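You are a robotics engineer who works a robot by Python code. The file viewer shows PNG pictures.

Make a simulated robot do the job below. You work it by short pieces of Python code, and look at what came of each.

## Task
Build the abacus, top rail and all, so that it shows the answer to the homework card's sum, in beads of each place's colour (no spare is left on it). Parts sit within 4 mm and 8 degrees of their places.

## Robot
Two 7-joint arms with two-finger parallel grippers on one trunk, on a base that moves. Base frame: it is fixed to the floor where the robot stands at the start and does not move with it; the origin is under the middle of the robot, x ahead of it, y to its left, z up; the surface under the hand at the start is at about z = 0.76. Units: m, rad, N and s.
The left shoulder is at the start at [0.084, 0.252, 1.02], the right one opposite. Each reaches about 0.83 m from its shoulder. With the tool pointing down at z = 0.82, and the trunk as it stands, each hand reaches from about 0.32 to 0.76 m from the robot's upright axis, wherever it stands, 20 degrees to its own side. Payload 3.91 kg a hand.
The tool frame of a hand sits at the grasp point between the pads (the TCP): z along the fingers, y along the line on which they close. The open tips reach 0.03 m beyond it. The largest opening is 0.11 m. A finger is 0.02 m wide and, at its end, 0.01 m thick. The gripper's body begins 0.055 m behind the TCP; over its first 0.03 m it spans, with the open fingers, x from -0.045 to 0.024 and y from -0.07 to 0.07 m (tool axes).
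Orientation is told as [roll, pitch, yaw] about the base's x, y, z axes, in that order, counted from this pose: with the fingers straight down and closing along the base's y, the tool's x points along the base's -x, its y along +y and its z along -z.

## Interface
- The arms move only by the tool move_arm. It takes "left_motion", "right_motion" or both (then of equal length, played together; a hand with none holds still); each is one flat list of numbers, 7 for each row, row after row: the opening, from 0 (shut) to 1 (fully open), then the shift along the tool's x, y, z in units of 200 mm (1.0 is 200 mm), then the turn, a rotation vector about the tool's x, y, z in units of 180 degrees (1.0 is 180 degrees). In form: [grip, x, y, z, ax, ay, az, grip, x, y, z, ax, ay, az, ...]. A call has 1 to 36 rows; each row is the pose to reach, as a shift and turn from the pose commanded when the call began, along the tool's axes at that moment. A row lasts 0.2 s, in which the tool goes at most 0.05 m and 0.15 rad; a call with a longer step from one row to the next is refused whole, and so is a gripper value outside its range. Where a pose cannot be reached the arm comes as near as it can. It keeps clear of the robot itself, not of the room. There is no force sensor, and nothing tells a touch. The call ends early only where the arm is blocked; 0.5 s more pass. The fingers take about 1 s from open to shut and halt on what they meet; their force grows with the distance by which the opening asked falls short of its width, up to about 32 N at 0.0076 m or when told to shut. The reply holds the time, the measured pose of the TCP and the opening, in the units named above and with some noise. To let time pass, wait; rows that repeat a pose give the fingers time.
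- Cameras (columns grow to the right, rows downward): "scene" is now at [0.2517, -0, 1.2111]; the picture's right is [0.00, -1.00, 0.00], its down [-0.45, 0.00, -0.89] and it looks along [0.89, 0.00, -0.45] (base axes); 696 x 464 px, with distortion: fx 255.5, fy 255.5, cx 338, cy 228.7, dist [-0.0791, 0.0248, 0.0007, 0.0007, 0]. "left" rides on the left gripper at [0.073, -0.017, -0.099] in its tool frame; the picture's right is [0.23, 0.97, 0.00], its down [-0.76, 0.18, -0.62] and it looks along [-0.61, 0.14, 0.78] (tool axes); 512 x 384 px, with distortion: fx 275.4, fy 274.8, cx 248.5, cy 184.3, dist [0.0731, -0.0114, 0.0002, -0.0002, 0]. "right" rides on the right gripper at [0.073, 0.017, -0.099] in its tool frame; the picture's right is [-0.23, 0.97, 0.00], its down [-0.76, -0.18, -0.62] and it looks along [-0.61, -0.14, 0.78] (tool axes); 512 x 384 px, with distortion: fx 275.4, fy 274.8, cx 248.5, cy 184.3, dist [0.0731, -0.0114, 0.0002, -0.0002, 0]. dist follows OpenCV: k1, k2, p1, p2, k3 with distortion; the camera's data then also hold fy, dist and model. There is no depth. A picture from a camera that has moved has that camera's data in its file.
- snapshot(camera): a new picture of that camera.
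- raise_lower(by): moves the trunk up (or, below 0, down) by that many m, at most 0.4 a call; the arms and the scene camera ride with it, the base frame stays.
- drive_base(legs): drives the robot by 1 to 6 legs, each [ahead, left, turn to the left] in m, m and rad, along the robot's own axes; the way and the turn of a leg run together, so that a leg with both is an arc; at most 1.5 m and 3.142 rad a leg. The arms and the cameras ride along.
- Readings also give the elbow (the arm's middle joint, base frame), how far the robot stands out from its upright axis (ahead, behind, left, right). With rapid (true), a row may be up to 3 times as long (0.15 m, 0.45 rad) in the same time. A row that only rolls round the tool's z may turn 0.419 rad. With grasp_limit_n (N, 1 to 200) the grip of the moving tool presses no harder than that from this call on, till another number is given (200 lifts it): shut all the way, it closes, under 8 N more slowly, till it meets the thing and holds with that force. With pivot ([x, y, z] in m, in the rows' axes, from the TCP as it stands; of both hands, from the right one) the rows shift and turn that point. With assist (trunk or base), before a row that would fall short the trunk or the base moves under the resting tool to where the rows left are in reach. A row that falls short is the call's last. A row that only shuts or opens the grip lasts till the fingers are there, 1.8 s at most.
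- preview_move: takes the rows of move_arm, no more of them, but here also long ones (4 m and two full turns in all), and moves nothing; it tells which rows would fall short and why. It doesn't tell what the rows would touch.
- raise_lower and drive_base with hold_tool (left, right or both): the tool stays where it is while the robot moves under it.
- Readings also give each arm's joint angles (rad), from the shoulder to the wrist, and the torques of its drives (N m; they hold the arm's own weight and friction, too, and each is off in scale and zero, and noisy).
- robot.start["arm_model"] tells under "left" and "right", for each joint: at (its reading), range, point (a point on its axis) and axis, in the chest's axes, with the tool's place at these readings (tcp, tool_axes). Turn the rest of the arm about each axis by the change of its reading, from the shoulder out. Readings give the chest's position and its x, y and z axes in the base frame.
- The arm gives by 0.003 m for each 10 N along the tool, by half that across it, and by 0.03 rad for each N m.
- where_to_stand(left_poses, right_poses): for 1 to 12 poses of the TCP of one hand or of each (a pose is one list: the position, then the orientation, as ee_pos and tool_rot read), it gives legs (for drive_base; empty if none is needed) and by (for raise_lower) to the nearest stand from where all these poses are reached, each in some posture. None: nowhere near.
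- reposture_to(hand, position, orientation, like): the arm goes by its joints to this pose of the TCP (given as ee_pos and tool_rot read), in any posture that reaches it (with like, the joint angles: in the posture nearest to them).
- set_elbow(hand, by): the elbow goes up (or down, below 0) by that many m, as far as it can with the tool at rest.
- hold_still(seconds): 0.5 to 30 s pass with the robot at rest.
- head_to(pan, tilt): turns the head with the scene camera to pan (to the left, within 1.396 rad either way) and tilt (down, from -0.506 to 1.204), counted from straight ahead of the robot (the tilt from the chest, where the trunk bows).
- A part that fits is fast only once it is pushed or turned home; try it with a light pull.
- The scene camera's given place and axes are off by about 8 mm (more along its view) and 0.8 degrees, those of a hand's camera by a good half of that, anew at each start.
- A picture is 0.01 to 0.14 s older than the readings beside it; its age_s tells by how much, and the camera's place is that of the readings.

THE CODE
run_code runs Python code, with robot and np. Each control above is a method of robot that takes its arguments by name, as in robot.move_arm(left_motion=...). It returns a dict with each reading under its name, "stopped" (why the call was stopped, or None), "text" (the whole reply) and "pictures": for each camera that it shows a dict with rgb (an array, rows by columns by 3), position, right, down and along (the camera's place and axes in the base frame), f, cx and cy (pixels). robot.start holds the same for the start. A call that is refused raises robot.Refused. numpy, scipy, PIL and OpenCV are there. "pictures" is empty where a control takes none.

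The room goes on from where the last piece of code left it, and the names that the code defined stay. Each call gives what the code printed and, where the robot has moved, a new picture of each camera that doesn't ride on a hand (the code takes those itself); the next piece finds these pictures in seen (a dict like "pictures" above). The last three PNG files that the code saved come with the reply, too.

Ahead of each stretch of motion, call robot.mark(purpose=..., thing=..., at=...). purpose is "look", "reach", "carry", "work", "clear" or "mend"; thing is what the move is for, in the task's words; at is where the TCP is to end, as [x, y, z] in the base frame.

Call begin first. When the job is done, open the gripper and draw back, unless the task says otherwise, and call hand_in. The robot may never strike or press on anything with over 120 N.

Request:
begin()

```text
The code runs in /workdir/runs/start0.
t: 0.0
left_ee_pos: [0.3454, 0.1186, 1.1002]
left_tool_rot: [-0.003, -0.002, 0.001]
left_grip_width: 0.11
left_joint angles: [2.541, 0.504, -1.058, 1.995, -0.937, 2.011, -1.419]
left_joint torques: [12.25, -1.48, 6.56, -2.81, -0.1, 0.01, -0.11]
left_elbow: [0.3647, 0.389, 1.1416]
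right_ee_pos: [0.3871, -0.1911, 1.0224]
right_tool_rot: [-0.001, -0.001, -0.001]
right_grip_width: 0.11
right_joint angles: [2.313, 0.756, -1.065, 2.128, -1.136, 2.011, -1.646]
right_joint torques: [14.25, -1.13, 5.62, -2.09, 0.04, -0.03, -0.01]
right_elbow: [0.3386, -0.4615, 1.0681]
trunk travel left (down, up): [-0.28, 0.235]
robot x, y, heading: [0.0025, 0.0006, 0.003]
stands out: [0.438, 0.318, 0.463, 0.536]
chest position: [0.068, -0.0005, 1.031]
chest axes: [[0.8224, 0.0, -0.5689], [0.0, 1.0, 0.0], [0.5689, 0.0, 0.8224]]
head pan, tilt: [0.0, 0.463]
at 0 s; pictures: scene
```

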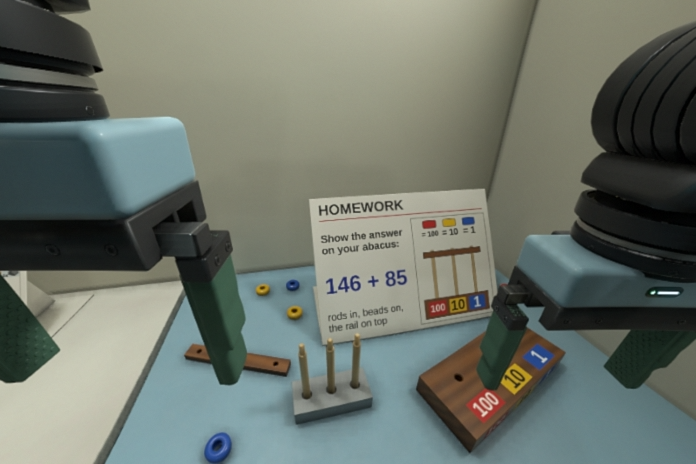

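```python
import numpy as np, cv2
from PIL import Image
print(robot.start.keys())
print(robot.start['text'])
def save(p,name,scale=2):
    im=Image.fromarray(p['rgb'])
    im=im.resize((im.width*scale,im.height*scale),Image.LANCZOS)
    im.save(name)
S={}
for c in ['scene','left','right']:
    r=robot.snapshot(camera=c)
    p=r['pictures'][c]
    S[c]=p
    print({k:v for k,v in p.items() if k!='rgb'})
    save(p,c+'.png')
print(robot.start['arm_model'])
```

```text
dict_keys(['stopped', 'text', 't', 'left_ee_pos', 'left_tool_rot', 'left_grip_width', 'left_joint angles', 'left_joint torques', 'left_elbow', 'right_ee_pos', 'right_tool_rot', 'right_grip_width', 'right_joint angles', 'right_joint torques', 'right_elbow', 'trunk travel left (down, up)', 'robot x, y, heading', 'stands out', 'chest position', 'chest axes', 'head pan, tilt', 'pictures', 'arm_model'])
t: 0.0
left_ee_pos: [0.3454, 0.1186, 1.1002]
left_tool_rot: [-0.003, -0.002, 0.001]
left_grip_width: 0.11
left_joint angles: [2.541, 0.504, -1.058, 1.995, -0.937, 2.011, -1.419]
left_joint torques: [12.25, -1.48, 6.56, -2.81, -0.1, 0.01, -0.11]
left_elbow: [0.3647, 0.389, 1.1416]
right_ee_pos: [0.3871, -0.1911, 1.0224]
right_tool_rot: [-0.001, -0.001, -0.001]
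right_grip_width: 0.11
right_joint angles: [2.313, 0.756, -1.065, 2.128, -1.136, 2.011, -1.646]
right_joint torques: [14.25, -1.13, 5.62, -2.09, 0.04, -0.03, -0.01]
right_elbow: [0.3386, -0.4615, 1.0681]
trunk travel left (down, up): [-0.28, 0.235]
robot x, y, heading: [0.0025, 0.0006, 0.003]
stands out: [0.438, 0.318, 0.463, 0.536]
chest position: [0.068, -0.0005, 1.031]
chest axes: [[0.8224, 0.0, -0.5689], [0.0, 1.0, 0.0], [0.5689, 0.0, 0.8224]]
head pan, tilt: [0.0, 0.463]
{'position': array([ 0.2517, -0.    ,  1.2111]), 'right': array([ 0., -1.,  0.]), 'down': array([-0.4462,  0.    , -0.8949]), 'along': array([ 0.8949,  0.    , -0.4462]), 'f': 255.5, 'cx': 338.0, 'cy': 228.7, 'fy': 255.5, 'dist': array([-0.0791,  0.0248,  0.0007,  0.0007,  0.    ]), 'model': 'radial', 'age_s': 0.038}
{'position': array([0.2719, 0.1015, 1.1996]), 'right': array([-0.2267,  0.974 , -0.0012]), 'down': array([0.7603, 0.1778, 0.6247]), 'along': array([ 0.6086,  0.1406, -0.7809]), 'f': 275.4, 'cx': 248.5, 'cy': 184.3, 'fy': 274.8, 'dist': array([ 0.0731, -0.0114,  0.0002, -0.0002,  0.    ]), 'model': 'radial', 'age_s': 0.029}
{'position': array([ 0.3139, -0.1743,  1.1208]), 'right': array([0.2263, 0.9741, 0.0012]), 'down': array([ 0.7619, -0.1778,  0.6227]), 'along': array([ 0.6068, -0.1401, -0.7825]), 'f': 275.4, 'cx': 248.5, 'cy': 184.3, 'fy': 274.8, 'dist': array([ 0.0731, -0.0114,  0.0002, -0.0002,  0.    ]), 'model': 'radial', 'age_s': 0.037}
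{'left': {'at': [2.54207, 0.50457, -1.05732, 1.99456, -0.93777, 2.00975, -1.41895], 'range': [[-1.15192, 2.96706], [-0.40143, 2.56563], [-2.56563, 2.56563], [0.03491, 2.51327], [-2.86234, 2.86234], [-2.00713, 2.00713], [-3.00197, 3.00197]], 'point': [[0.02, 0.182, 0.0], [0.02, 0.252, 0.0], [0.0693, 0.3003, 0.0721], [0.1794, 0.39, 0.2592], [0.1558, 0.306, 0.3135], [0.0814, 0.1193, 0.3704], [0.1127, 0.1191, 0.3252]], 'axis': [[0.0, -1.0, 0.0], [-0.8256, 0.0, 0.5643], [-0.494, -0.4835, -0.7227], [0.8531, -0.43, -0.2955], [0.3561, 0.8939, -0.2724], [0.8121, -0.1519, 0.5634], [-0.5698, 0.0019, 0.8218]], 'slides': [False, False, False, False, False, False, False], 'tcp': [0.1896, 0.1189, 0.2143], 'tool_axes': [[-0.8218, 0.0006, -0.5698], [0.0016, 1.0, -0.0013], [0.5698, -0.0019, -0.8218]]}, 'right': {'at': [2.31221, 0.7559, -1.0643, 2.12721, -1.13656, 2.00992, -1.64602], 'range': [[-1.15192, 2.96706], [-0.40143, 2.56563], [-2.56563, 2.56563], [0.03491, 2.51327], [-2.86234, 2.86234], [-2.00713, 2.00713], [-3.00197, 3.00197]], 'point': [[0.02, -0.182, 0.0], [0.02, -0.252, 0.0], [0.0736, -0.3205, 0.0491], [0.202, -0.4612, 0.1864], [0.1993, -0.3799, 0.2492], [0.1604, -0.1913, 0.3303], [0.1917, -0.1913, 0.2851]], 'axis': [[0.0, -1.0, 0.0], [0.6753, 0.0, -0.7375], [0.5366, -0.686, 0.4914], [-0.836, -0.3529, 0.4202], [-0.1859, 0.9026, 0.3883], [-0.8201, 0.0751, -0.5672], [0.5688, -0.0001, -0.8225]], 'slides': [False, False, False, False, False, False, False], 'tcp': [0.2685, -0.1913, 0.174], 'tool_axes': [[-0.8225, 0.0, -0.5688], [0.0, 1.0, -0.0001], [0.5688, -0.0001, -0.8225]]}}
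at 0 s; pictures: scene.png, left.png, right.png
```

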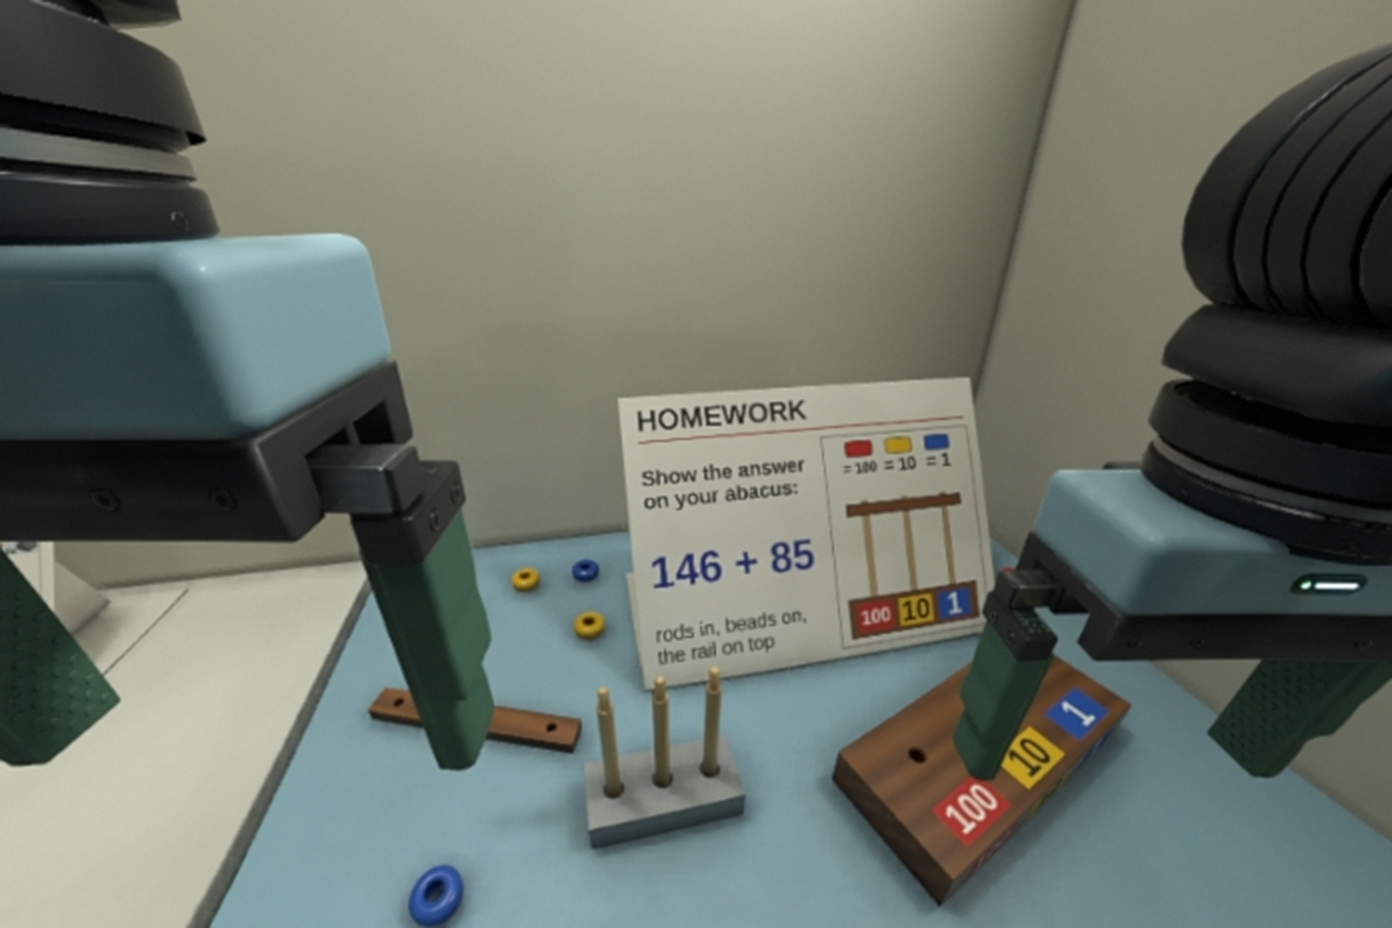

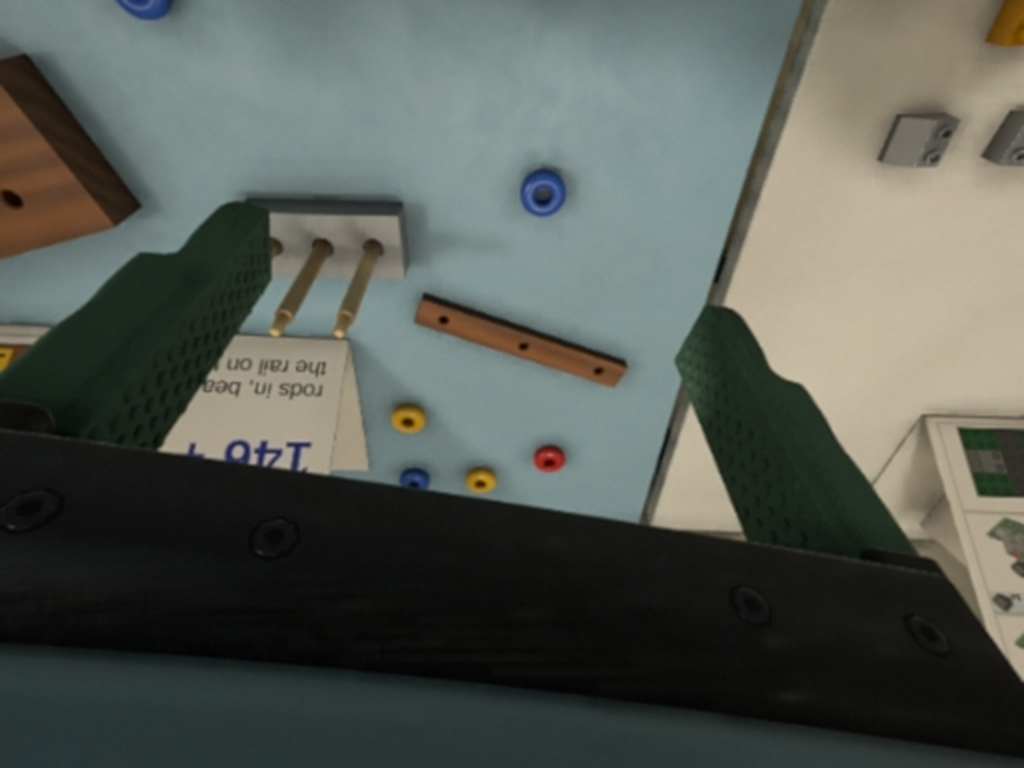

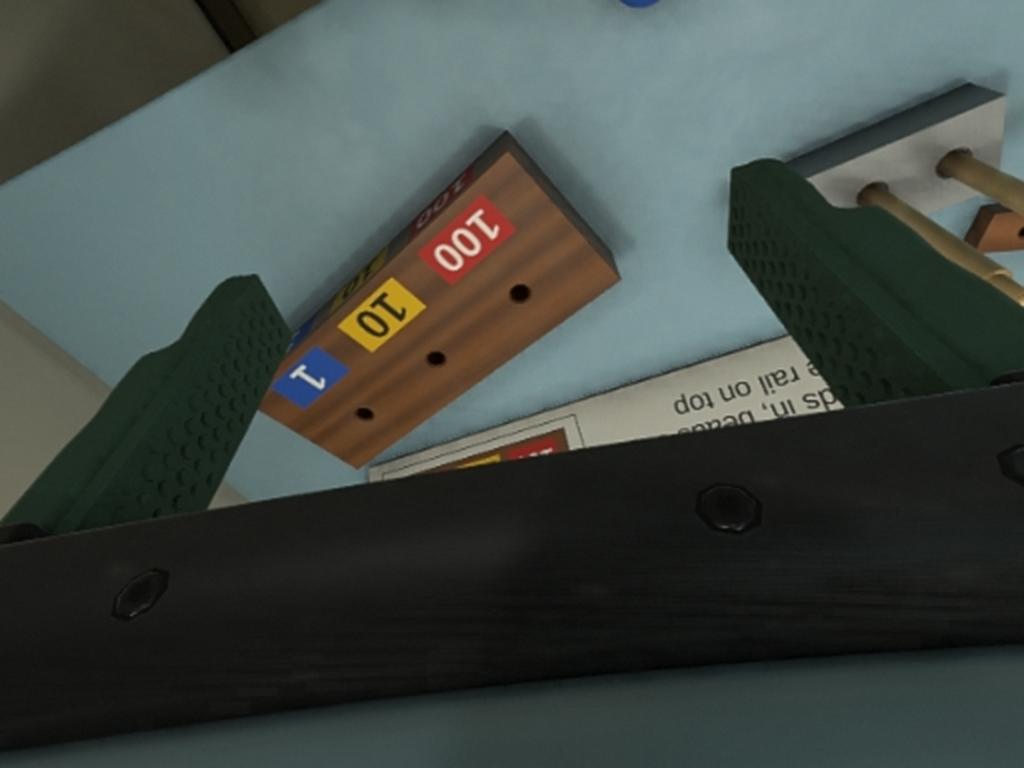

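```python
robot.mark(purpose="look", thing="abacus parts on the table", at=[0.3871,-0.1911,1.0224])
r=robot.head_to(pan=0.0,tilt=0.95)
print(r['text'])
p=robot.snapshot(camera='scene')['pictures']['scene']; S['scene2']=p
print({k:v for k,v in p.items() if k!='rgb'})
save(p,'scene2.png')
```

```text
t: 1.1
left_ee_pos: [0.3454, 0.1186, 1.1002]
left_tool_rot: [-0.003, -0.002, 0.001]
left_grip_width: 0.11
left_joint angles: [2.541, 0.504, -1.058, 1.995, -0.937, 2.011, -1.419]
left_joint torques: [12.48, -1.64, 6.63, -2.74, -0.08, -0.01, -0.15]
left_elbow: [0.3647, 0.389, 1.1416]
right_ee_pos: [0.3871, -0.1912, 1.0224]
right_tool_rot: [-0.001, -0.001, -0.001]
right_grip_width: 0.11
right_joint angles: [2.313, 0.756, -1.065, 2.128, -1.136, 2.011, -1.646]
right_joint torques: [14.13, -1.29, 5.98, -1.97, -0.02, -0.09, -0.04]
right_elbow: [0.3386, -0.4615, 1.0681]
trunk travel left (down, up): [-0.28, 0.235]
robot x, y, heading: [0.0025, 0.0006, 0.003]
stands out: [0.438, 0.318, 0.463, 0.536]
chest position: [0.068, -0.0005, 1.031]
chest axes: [[0.8224, 0.0, -0.5689], [0.0, 1.0, 0.0], [0.5689, 0.0, 0.8224]]
head pan, tilt: [0.0, 0.604]
cut short: leg 1
{'position': array([ 0.2475, -0.    ,  1.197 ]), 'right': array([ 0., -1.,  0.]), 'down': array([-0.5685,  0.    , -0.8227]), 'along': array([ 0.8227,  0.    , -0.5685]), 'f': 255.5, 'cx': 338.0, 'cy': 228.7, 'fy': 255.5, 'dist': array([-0.0791,  0.0248,  0.0007,  0.0007,  0.    ]), 'model': 'radial', 'age_s': 0.034}
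at 1 s; pictures: scene, scene2.png
```

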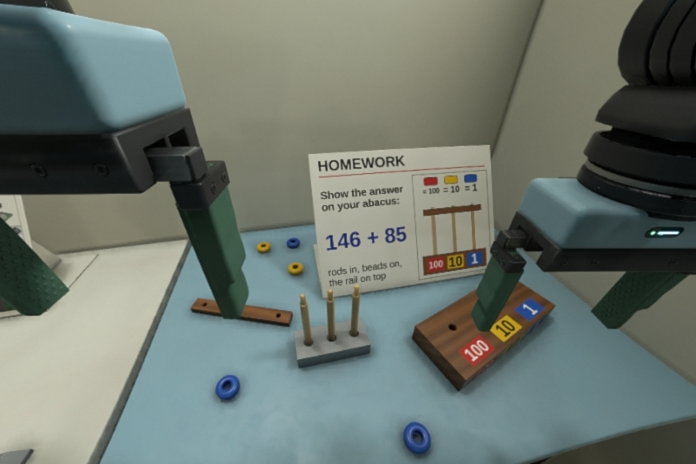

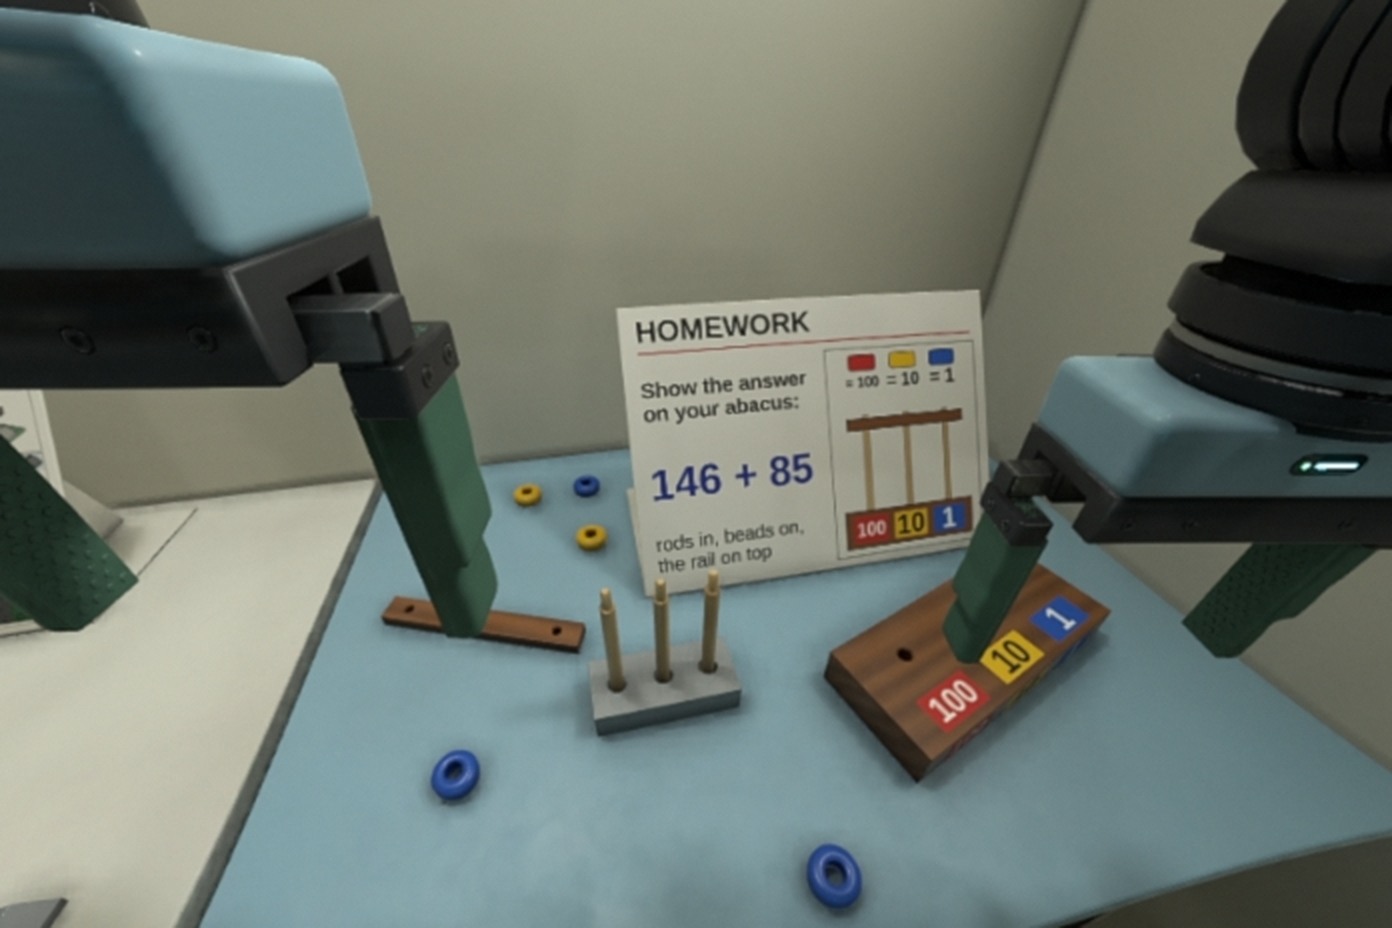

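```python
print(r['stopped'])
def Kd(p):
    return np.array([[p['f'],0,p['cx']],[0,p.get('fy',p['f']),p['cy']],[0,0,1.]]), np.array(p['dist'],float)
def Rc(p): return np.array([p['right'],p['down'],p['along']]).T
def ray(p,u,v):
    K,d=Kd(p)
    x=cv2.undistortPointsIter(np.array([[[u,v]]],float),K,d,None,None,(3,100,1e-9))[0,0]
    w=Rc(p)@np.array([x[0],x[1],1.]); return np.array(p['position']),w/np.linalg.norm(w)
def onz(p,u,v,z):
    o,w=ray(p,u,v); return o+w*(z-o[2])/w[2]
def proj(p,X):
    K,d=Kd(p); X=np.atleast_2d(np.array(X,float))
    c=(X-np.array(p['position']))@Rc(p)
    return cv2.projectPoints(c,np.zeros(3),np.zeros(3),K,d)[0][:,0]
def tri(obs):
    A=np.zeros((3,3));b=np.zeros(3)
    for p,u,v in obs:
        o,w=ray(p,u,v);M=np.eye(3)-np.outer(w,w);A+=M;b+=M@o
    X=np.linalg.solve(A,b)
    return X,[np.round(proj(p,X)[0]-[u,v],1) for p,u,v in obs]
def h(u,v,s=2): return ((u+.5)/s-.5,(v+.5)/s-.5)
np.set_printoptions(precision=4,suppress=True)
s1,s2,L,R=S['scene'],S['scene2'],S['left'],S['right']
print('blue near-left',tri([(s2,*h(455,772)),(L,*h(543,192))]))
print('yellow1',tri([(s2,*h(591,536)),(L,*h(408,419))]))
print('yellow2',tri([(s2,*h(527,494)),(L,*h(481,481))]))
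print('blue far',tri([(s2,*h(586,485)),(L,*h(414,480))]))
print('rail hole R',tri([(s2,*h(557,631)),(L,*h(443,320))]))
print('rail hole L',tri([(s2,*h(409,609)),(L,*h(599,370))]))
print('hole100',tri([(s2,*h(905,654)),(L,*h(11,199)),(R,*h(520,293))]))
print('rod top L',tri([(s2,*h(605,592)),(L,*h(339,333))]))
print('rod top M',tri([(s2,*h(660,582)),(L,*h(275,331))]))
print('stand hole L',tri([(s2,*h(617,685)),(L,*h(373,247))]))
print('stand hole M',tri([(s2,*h(664,676)),(L,*h(322,247)),(R,*h(955,163))]))
for n,p,u,v in [('blue nr',s2,834,875),('red',L,549,460),('redR',s1,1005,572)]:
    print(n,onz(p,*h(u,v),0.77))
def crop(p,u0,v0,u1,v1,name,s=6):
    im=Image.fromarray(p['rgb']).crop((u0,v0,u1,v1)); im=im.resize((im.width*s,im.height*s),Image.BICUBIC); im.save(name)
crop(s1,440,220,600,380,'a.png',6)
crop(s2,180,210,400,420,'b.png',5)
crop(L,120,70,340,260,'c.png',5)
```

```text
None
blue near-left (array([0.4201, 0.1707, 0.7835]), [array([-0.3,  0.7]), array([-0.3,  0.6])])
yellow1 (array([0.686 , 0.1006, 0.7813]), [array([-0.1,  0.5]), array([-0.2,  0.5])])
yellow2 (array([0.7678, 0.1964, 0.7791]), [array([-0.1,  0.3]), array([-0.1,  0.3])])
blue far (array([0.7792, 0.1198, 0.784 ]), [array([-0.1,  0.7]), array([-0.3,  0.7])])
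rail hole R (array([0.5534, 0.1157, 0.7819]), [array([-0. ,  0.1]), array([-0.1,  0.1])])
rail hole L (array([0.5762, 0.2725, 0.7826]), [array([-0.1,  0.2]), array([-0.1,  0.2])])
hole100 (array([ 0.5093, -0.2023,  0.7994]), [array([0. , 2.6]), array([-0.9, -1. ]), array([0.9, 4. ])])
rod top L (array([0.4863, 0.0501, 0.9177]), [array([-0. ,  0.2]), array([-0.1,  0.1])])
rod top M (array([0.4945, 0.012 , 0.9178]), [array([-0.1,  0.7]), array([-0.4,  0.7])])
stand hole L (array([0.4869, 0.0502, 0.7988]), [array([-0.1,  0.2]), array([-0.1,  0.2])])
stand hole M (array([0.4636, 0.0167, 0.8457]), [array([-4.9,  1.9]), array([-4.1, -4.9]), array([-2.2,  9.2])])
blue nr [ 0.3602 -0.1083  0.77  ]
red [0.7236 0.2667 0.77  ]
redR [ 0.7874 -0.4488  0.77  ]
at 1 s; pictures: a.png, b.png, c.png
```

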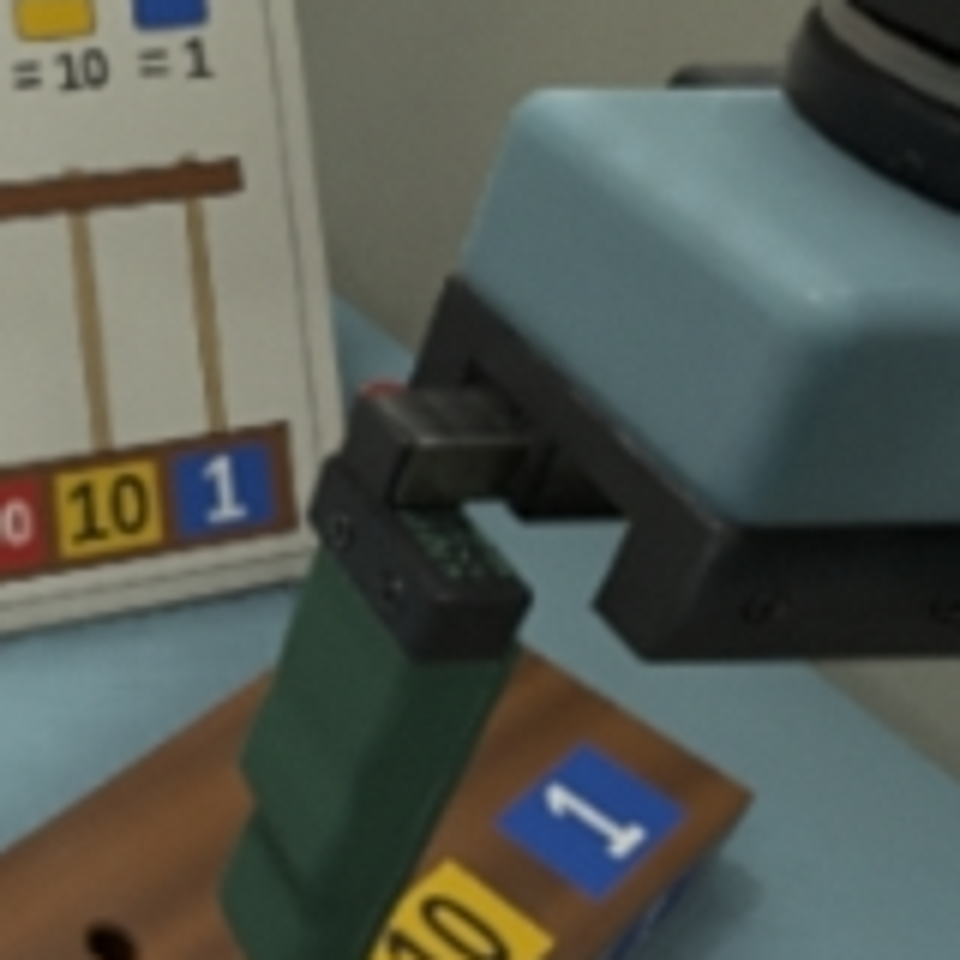

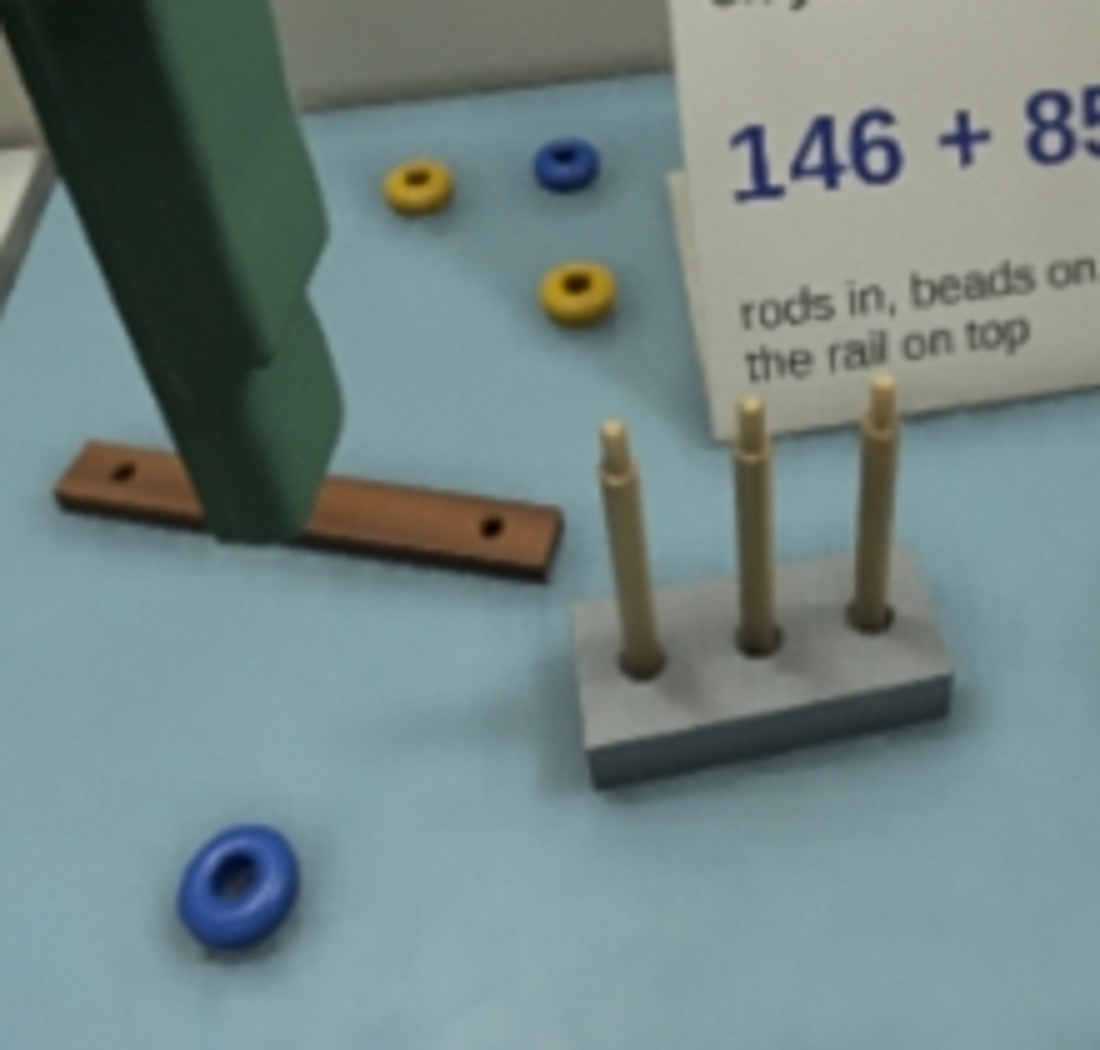

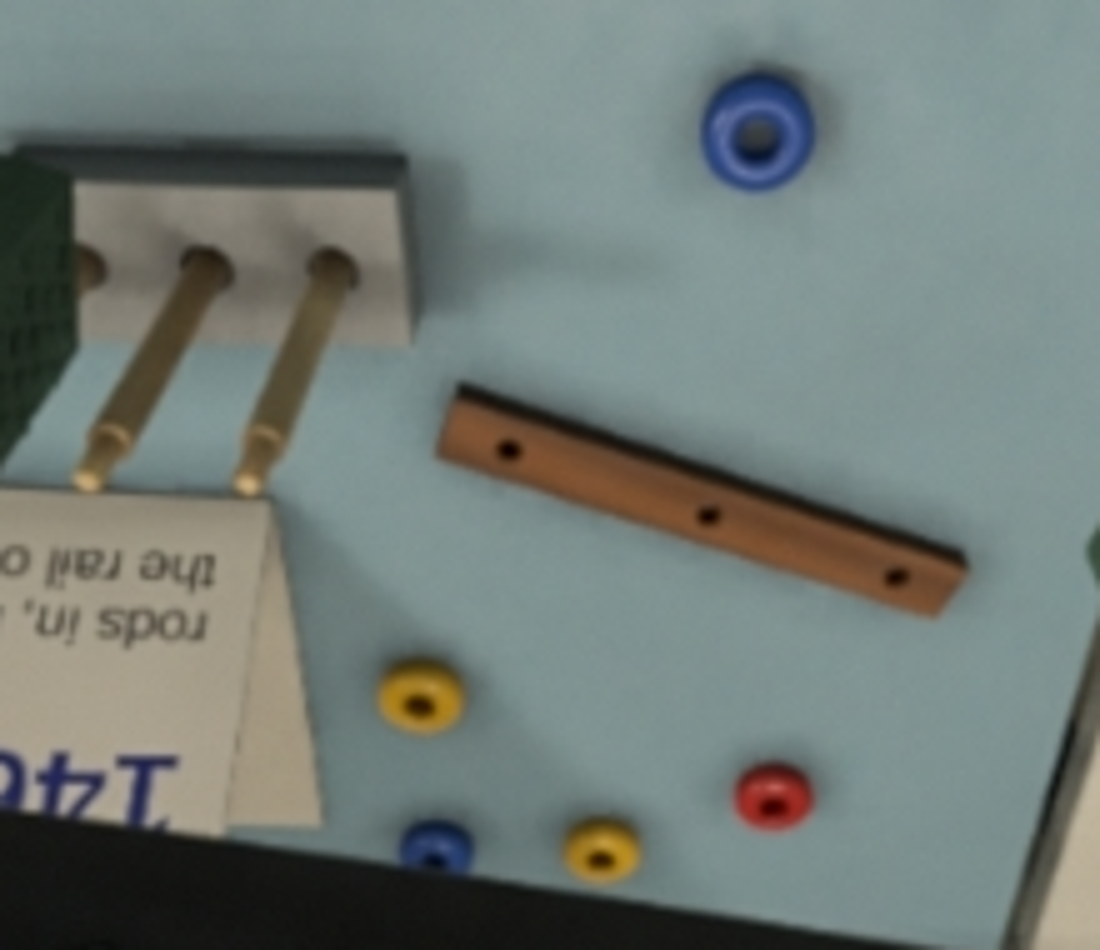

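```python
crop(R,110,50,330,250,'a.png',5)
crop(s2,400,260,570,400,'b.png',6)
crop(R,380,20,512,170,'c.png',6)
print('card TL',tri([(s1,*h(619,398)),(s2,*h(617,308))]))
for n,u,v in [('BL',647,598),('BR',972,546),('backleg',640,530)]:
    print(n,onz(s2,*h(u,v),0.765))
print(onz(L,*h(347,338),0.765),onz(L,*h(368,470),0.765),onz(R,*h(368,466),0.765))
for n,u,v in [('100',520,293),('10',436,358),('1',365,413)]:
    print(n,onz(R,*h(u,v),0.795))
for n,u,v in [('tbl far-left',378,478),('far',560,455),('left near',205,925),('near',1060,925),('near right',1390,840),('right',1390,770),('right2',1100,545),('r3',995,458)]:
    print(n,onz(s2,*h(u,v),0.762))
```

```text
card TL (array([0.7363, 0.0578, 1.0367]), [array([-0.1,  0. ]), array([ 0.1, -0. ])])
BL [0.6092 0.0316 0.765 ]
BR [ 0.6846 -0.359   0.765 ]
backleg [0.7158 0.0452 0.765 ]
[0.6062 0.0301 0.765 ] [0.7935 0.066  0.765 ] [ 0.6769 -0.3849  0.765 ]
100 [ 0.5055 -0.2027  0.795 ]
10 [ 0.5459 -0.2747  0.795 ]
1 [ 0.5863 -0.3464  0.795 ]
tbl far-left [0.826 0.434 0.762]
far [0.8848 0.1767 0.762 ]
left near [0.3335 0.3128 0.762 ]
near [ 0.3334 -0.2536  0.762 ]
near right [ 0.3868 -0.521   0.762 ]
right [ 0.432  -0.5793  0.762 ]
right2 [ 0.6865 -0.5279  0.762 ]
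r3 [ 0.8771 -0.4902  0.762 ]
at 1 s; pictures: a.png, b.png, c.png
```

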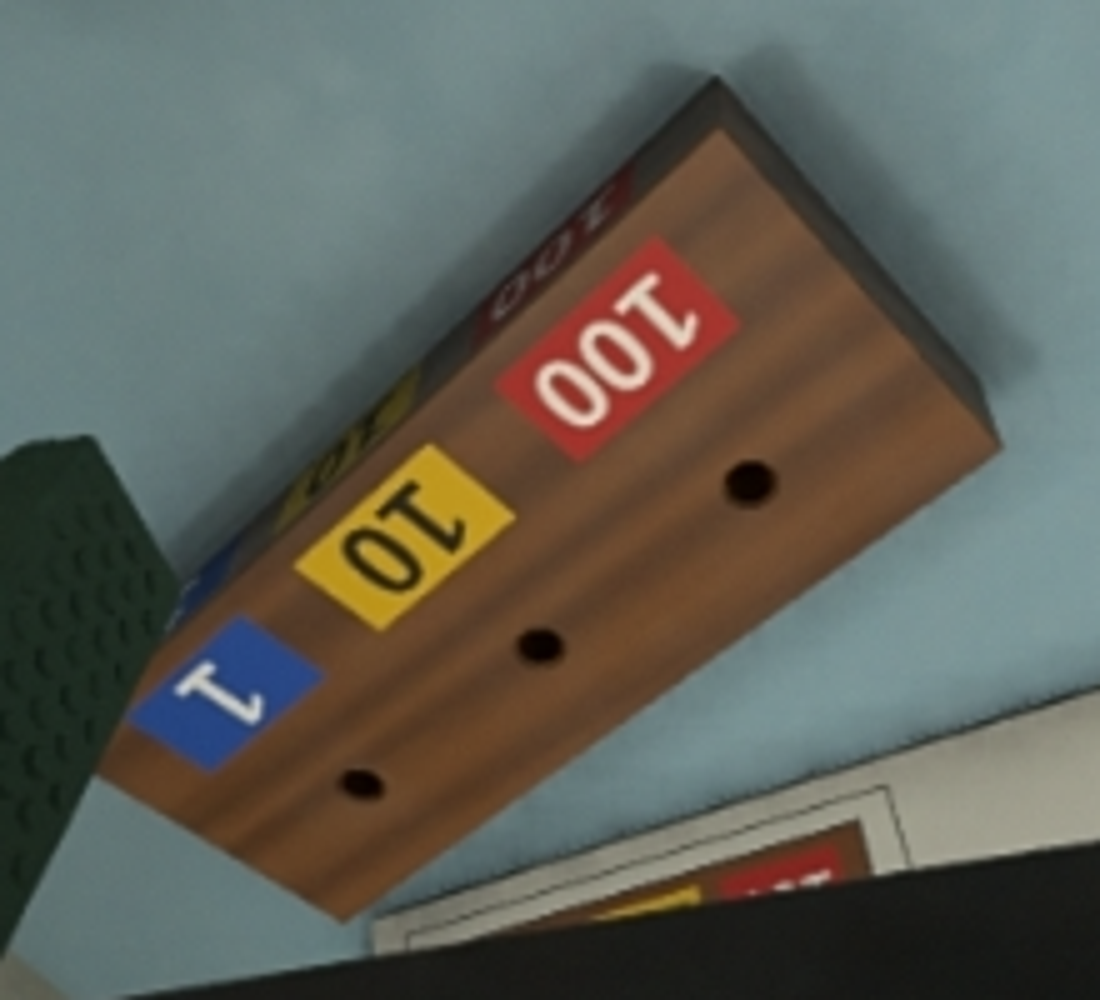

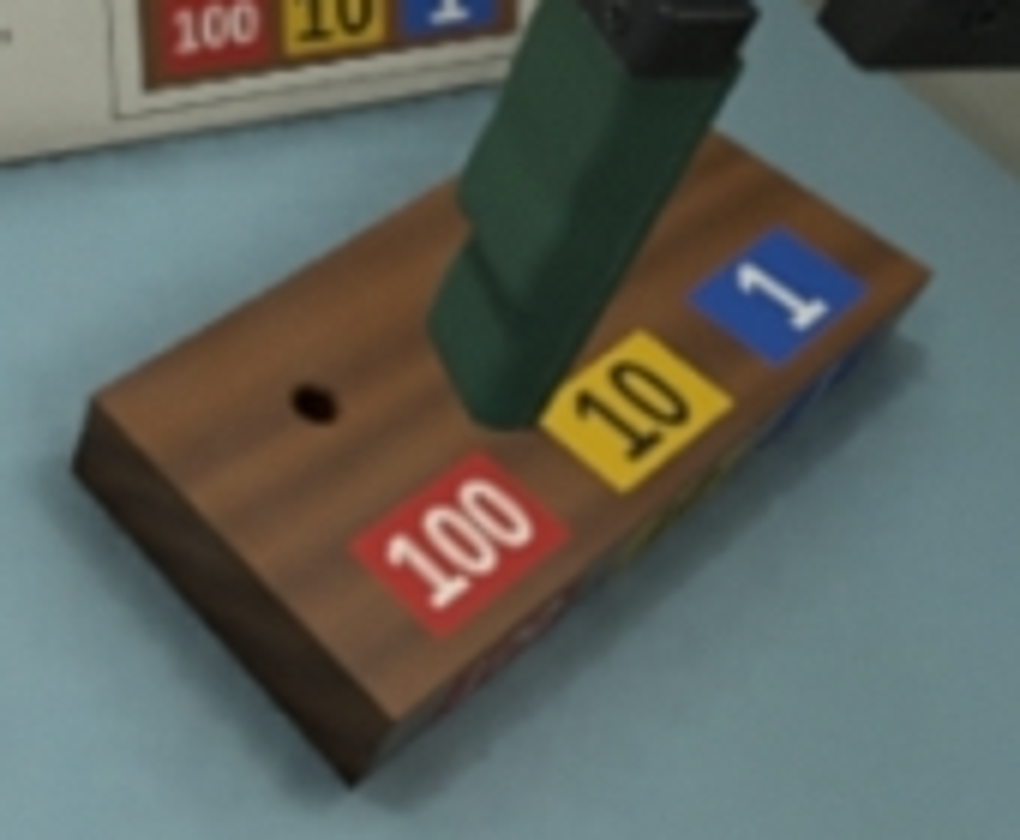

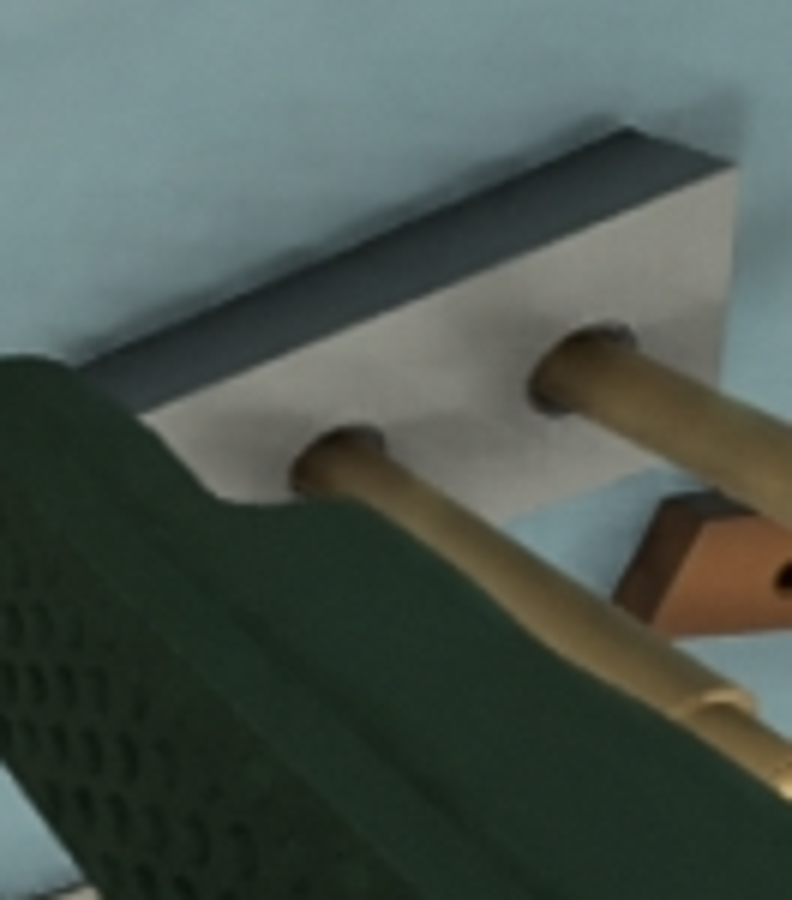

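```python
from scipy.spatial.transform import Rotation as Rot, Slerp
from scipy.interpolate import PchipInterpolator, CubicSpline
R0=np.diag([-1.,1,-1])
def Rrpy(rpy): return Rot.from_euler('xyz',rpy).as_matrix()@R0
def rpy_of(Rm): return Rot.from_matrix(Rm@R0.T).as_euler('xyz')
D=np.pi/180
def Ry(yaw,pitch=0,roll=0): return Rrpy([roll*D,pitch*D,yaw*D])
last=r
CMD={s:[np.array(r[s+'_ee_pos']),Rrpy([0,0,0]),1.0] for s in ['left','right']}
def row(s,P,Rm,g):
    P0,Q0,_=CMD[s]
    return [float(np.clip(g,0,1))]+list(Q0.T@(np.array(P)-P0)/0.2)+list(Rot.from_matrix(Q0.T@Rm).as_rotvec()/np.pi)
def prev(s,poses):
    m=[]
    for P,Rm in poses: m+=row(s,P,Rm,CMD[s][2])
    return robot.preview_move(**{s+'_motion':[float(x) for x in m]})['text']
for yaw in [60,-45]:
    print(yaw,prev('right',[([0.502,-0.027,0.98],Ry(yaw)),([0.502,-0.027,0.88],Ry(yaw)),([0.502,-0.027,0.95],Ry(yaw)),([0.586,-0.345,0.95],Ry(yaw)),([0.586,-0.345,0.88],Ry(yaw)),([0.505,-0.2,0.95],Ry(yaw))]))
for P in [[0.724,0.267,0.795],[0.768,0.196,0.795],[0.686,0.10,0.795]]:
    print(P,prev('left',[([0.55,0.27,1.0],Ry(0)),(P,Ry(0))]))
print(prev('left',[([0.5,0.1,1.0],Ry(-30)),([0.546,-0.275,0.96],Ry(-50)),([0.546,-0.275,0.88],Ry(-50))]))
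print(prev('right',[([0.6,-0.42,1.0],Ry(0)),([0.78,-0.45,0.795],Ry(0))]))
w=robot.where_to_stand(left_poses=[[0.724,0.267,0.795,0,0,0],[0.768,0.196,0.795,0,0,0],[0.686,0.10,0.795,0,0,0],[0.546,-0.275,0.96,0,0,-1.0],[0.546,-0.275,0.88,0,0,-1.0]],right_poses=[[0.78,-0.45,0.795,0,0,0],[0.586,-0.345,0.95,0,0,0],[0.502,-0.027,0.95,0,0,1.0]])
print(w['text'])
```

```text
60 right hand would fall short: row 4, 5, 6 (row 4: joint 7 at its end (1 is at the shoulder); short by 0.221 m and 0.0 rad; another posture of the arm reaches the last pose; with assist the robot looks for a place from which the rows are in reach)
-45 every row is in reach
[0.724, 0.267, 0.795] every row is in reach
[0.768, 0.196, 0.795] left hand would fall short: row 2 (row 2: the arm is stretched; short by 0.06 m and 0.0 rad; no clear posture reaches the last pose from here; it does with the base 0.1 m ahead and 0.0 to the left; it does with the tool turned by [0.0, -0.524, 0.0] rad about the base axes; with assist the robot looks for a place from which the rows are in reach)
[0.686, 0.1, 0.795] every row is in reach
left hand would fall short: row 2, 3 (row 2: the arm would meet the robot's body; short by 0.172 m and 0.175 rad; no clear posture reaches the last pose from here; it does with the base 0.0 m ahead and -0.2 to the left; with assist the robot looks for a place from which the rows are in reach)
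right hand would fall short: row 2 (row 2: joint 7 at its end (1 is at the shoulder); short by 0.182 m and 0.0 rad; no clear posture reaches the last pose from here; it does with the base 0.2 m ahead and 0.0 to the left; with assist the robot looks for a place from which the rows are in reach)
legs: [[0.225, -0.15, 0.0]]
by: 0.2
at 1 s; pictures: scene
```

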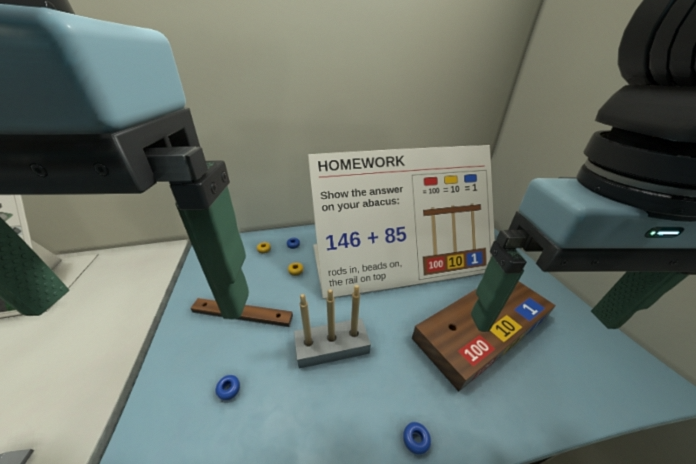

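```python
def dense(s,keys,blend=0.04):
    P0,Q0,g0=CMD[s]
    V=[np.r_[P0,0,0,0,g0]]
    for P,Rm,g in keys:
        V.append(np.r_[P,Rot.from_matrix(Rm@Q0.T).as_rotvec(),g])
    V=np.array(V); out=[V[0]]
    def ln(a,b): return max(np.linalg.norm(a[:3]-b[:3]),np.linalg.norm(a[3:6]-b[3:6])*0.31,1e-6)
    bl=blend if hasattr(blend,'__len__') else [blend]*len(V)
    for i in range(1,len(V)):
        if i<len(V)-1:
            a=V[i]+(V[i-1]-V[i])*min(0.5,bl[i-1]/ln(V[i],V[i-1])); b=V[i]+(V[i+1]-V[i])*min(0.5,bl[i-1]/ln(V[i],V[i+1]))
            st=out[-1]
            out+=[st+(a-st)*t for t in np.linspace(0,1,60)[1:]]
            out+=[(1-t)**2*a+2*t*(1-t)*V[i]+t*t*b for t in np.linspace(0,1,40)[1:]]
        else:
            st=out[-1]; out+=[st+(V[i]-st)*t for t in np.linspace(0,1,100)[1:]]
    out=np.array(out); d=np.diff(out,axis=0)
    ds=np.maximum(np.maximum(np.linalg.norm(d[:,:3],axis=1),np.linalg.norm(d[:,3:6],axis=1)*0.31),1e-9)
    return out,np.r_[0,np.cumsum(ds)]
def timing(Lg,vmax,acc,n=None):
    x=np.linspace(0,Lg,400); v=np.minimum(vmax,np.sqrt(2*acc*np.minimum(x,Lg-x)))
    t=np.r_[0,np.cumsum(2*np.diff(x)/(v[1:]+v[:-1]+1e-12))]
    N=max(1,int(np.ceil(t[-1]))) if n is None else n
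    return np.interp(np.arange(1,N+1)*t[-1]/N,t,x)
def plan(s,keys,vmax=0.04,acc=0.014,blend=0.04,n=None):
    out,sl=dense(s,keys,blend); xs=timing(sl[-1],vmax,acc,n); Q0=CMD[s][1]
    W=np.array([np.interp(xs,sl,out[:,k]) for k in range(7)]).T; W[-1]=out[-1]
    return [(w[:3],Rot.from_rotvec(w[3:6]).as_matrix()@Q0,w[6]) for w in W]
def flat(s,poses):
    m=[]
    for P,Rm,g in poses: m+=row(s,P,Rm,g)
    return [float(x) for x in m]
def show(r,sides=('left','right')):
    print('t',r['t'],'stopped',r['stopped'])
    for s in sides:
        print(s,np.array(r[s+'_ee_pos']),'err mm',np.round((np.array(r[s+'_ee_pos'])-CMD[s][0])*1000,1),'rot',np.round(np.array(r[s+'_tool_rot'])/D,2),'w',r[s+'_grip_width'],'q',r[s+'_joint angles'],'tq',r[s+'_joint torques'])
    ex=[l for l in r['text'].split('\n') if not any(l.startswith(k) for k in ['t:','left_','right_','stands','chest axes','head'])]
    print(' | '.join(ex))
def run(left=None,right=None,dry=False,**kw):
    global last
    a={}
    if left is not None: a['left_motion']=flat('left',left)
    if right is not None: a['right_motion']=flat('right',right)
    pv=robot.preview_move(**a)['text']
    if dry or 'every row is in reach' not in pv or 'short' in pv:
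        print('PREVIEW:',pv); 
        return None
    r=robot.move_arm(**a,**kw); last=r
    for s,q in (('left',left),('right',right)):
        if q is not None: CMD[s]=[np.array(q[-1][0]),q[-1][1],float(q[-1][2])]
    show(r,[s for s,q in (('left',left),('right',right)) if q is not None])
    return r
def snap(c,name,scale=2,sv=True):
    rr=robot.snapshot(camera=c); p=rr['pictures'][c]; p['cam']=c; p['rd']={k:v for k,v in rr.items() if k!='pictures'}; S[name]=p
    if sv: save(p,name+'.png',scale)
    return p
for k,c in [('scene','scene'),('scene2','scene'),('left','left'),('right','right')]:
    S[k]['cam']=c; S[k]['rd']=robot.start
kr=[(np.array([0.502,-0.027,0.985]),Ry(-45),0.35)]
kl=[(np.array([0.50,0.29,1.02]),Ry(0),0.6)]
n=max(len(plan('right',kr)),len(plan('left',kl)))
robot.mark(purpose="reach",thing="first rod",at=[0.502,-0.027,0.985])
r=run(left=plan('left',kl,n=n),right=plan('right',kr,n=n))
if r:
    snap('scene','s3');snap('left','L1');snap('right','R1')
```

```text
t 3.9 stopped None
left [0.5007 0.29   1.0172] err mm [ 0.7  0.  -2.8] rot [ 0.17 -0.11 -0.17] w 0.0661 q [2.519, 0.908, -1.461, 1.744, -1.29, 1.902, -2.25] tq [13.8, -3.02, 8.05, -0.96, -0.09, 0.06, -0.11]
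right [ 0.5029 -0.0275  0.9857] err mm [ 0.9 -0.5  0.7] rot [ -0.06   0.06 -45.15] w 0.0391 q [2.51, 0.272, -1.548, 1.55, -1.246, 1.686, -1.054] tq [18.41, 2.78, 6.77, -1.84, -0.09, -0.04, 0.0]
left joints allow a turn about the tool's z of: [0.698, -5.236] | right joints allow a turn about the tool's z of: [4.189, -1.92] | trunk travel left (down, up): [-0.28, 0.235] | robot x, y, heading: [0.0025, 0.0006, 0.003] | chest position: [0.0665, 0.0005, 1.0306]
at 4 s; pictures: scene, s3.png, L1.png, R1.png
```

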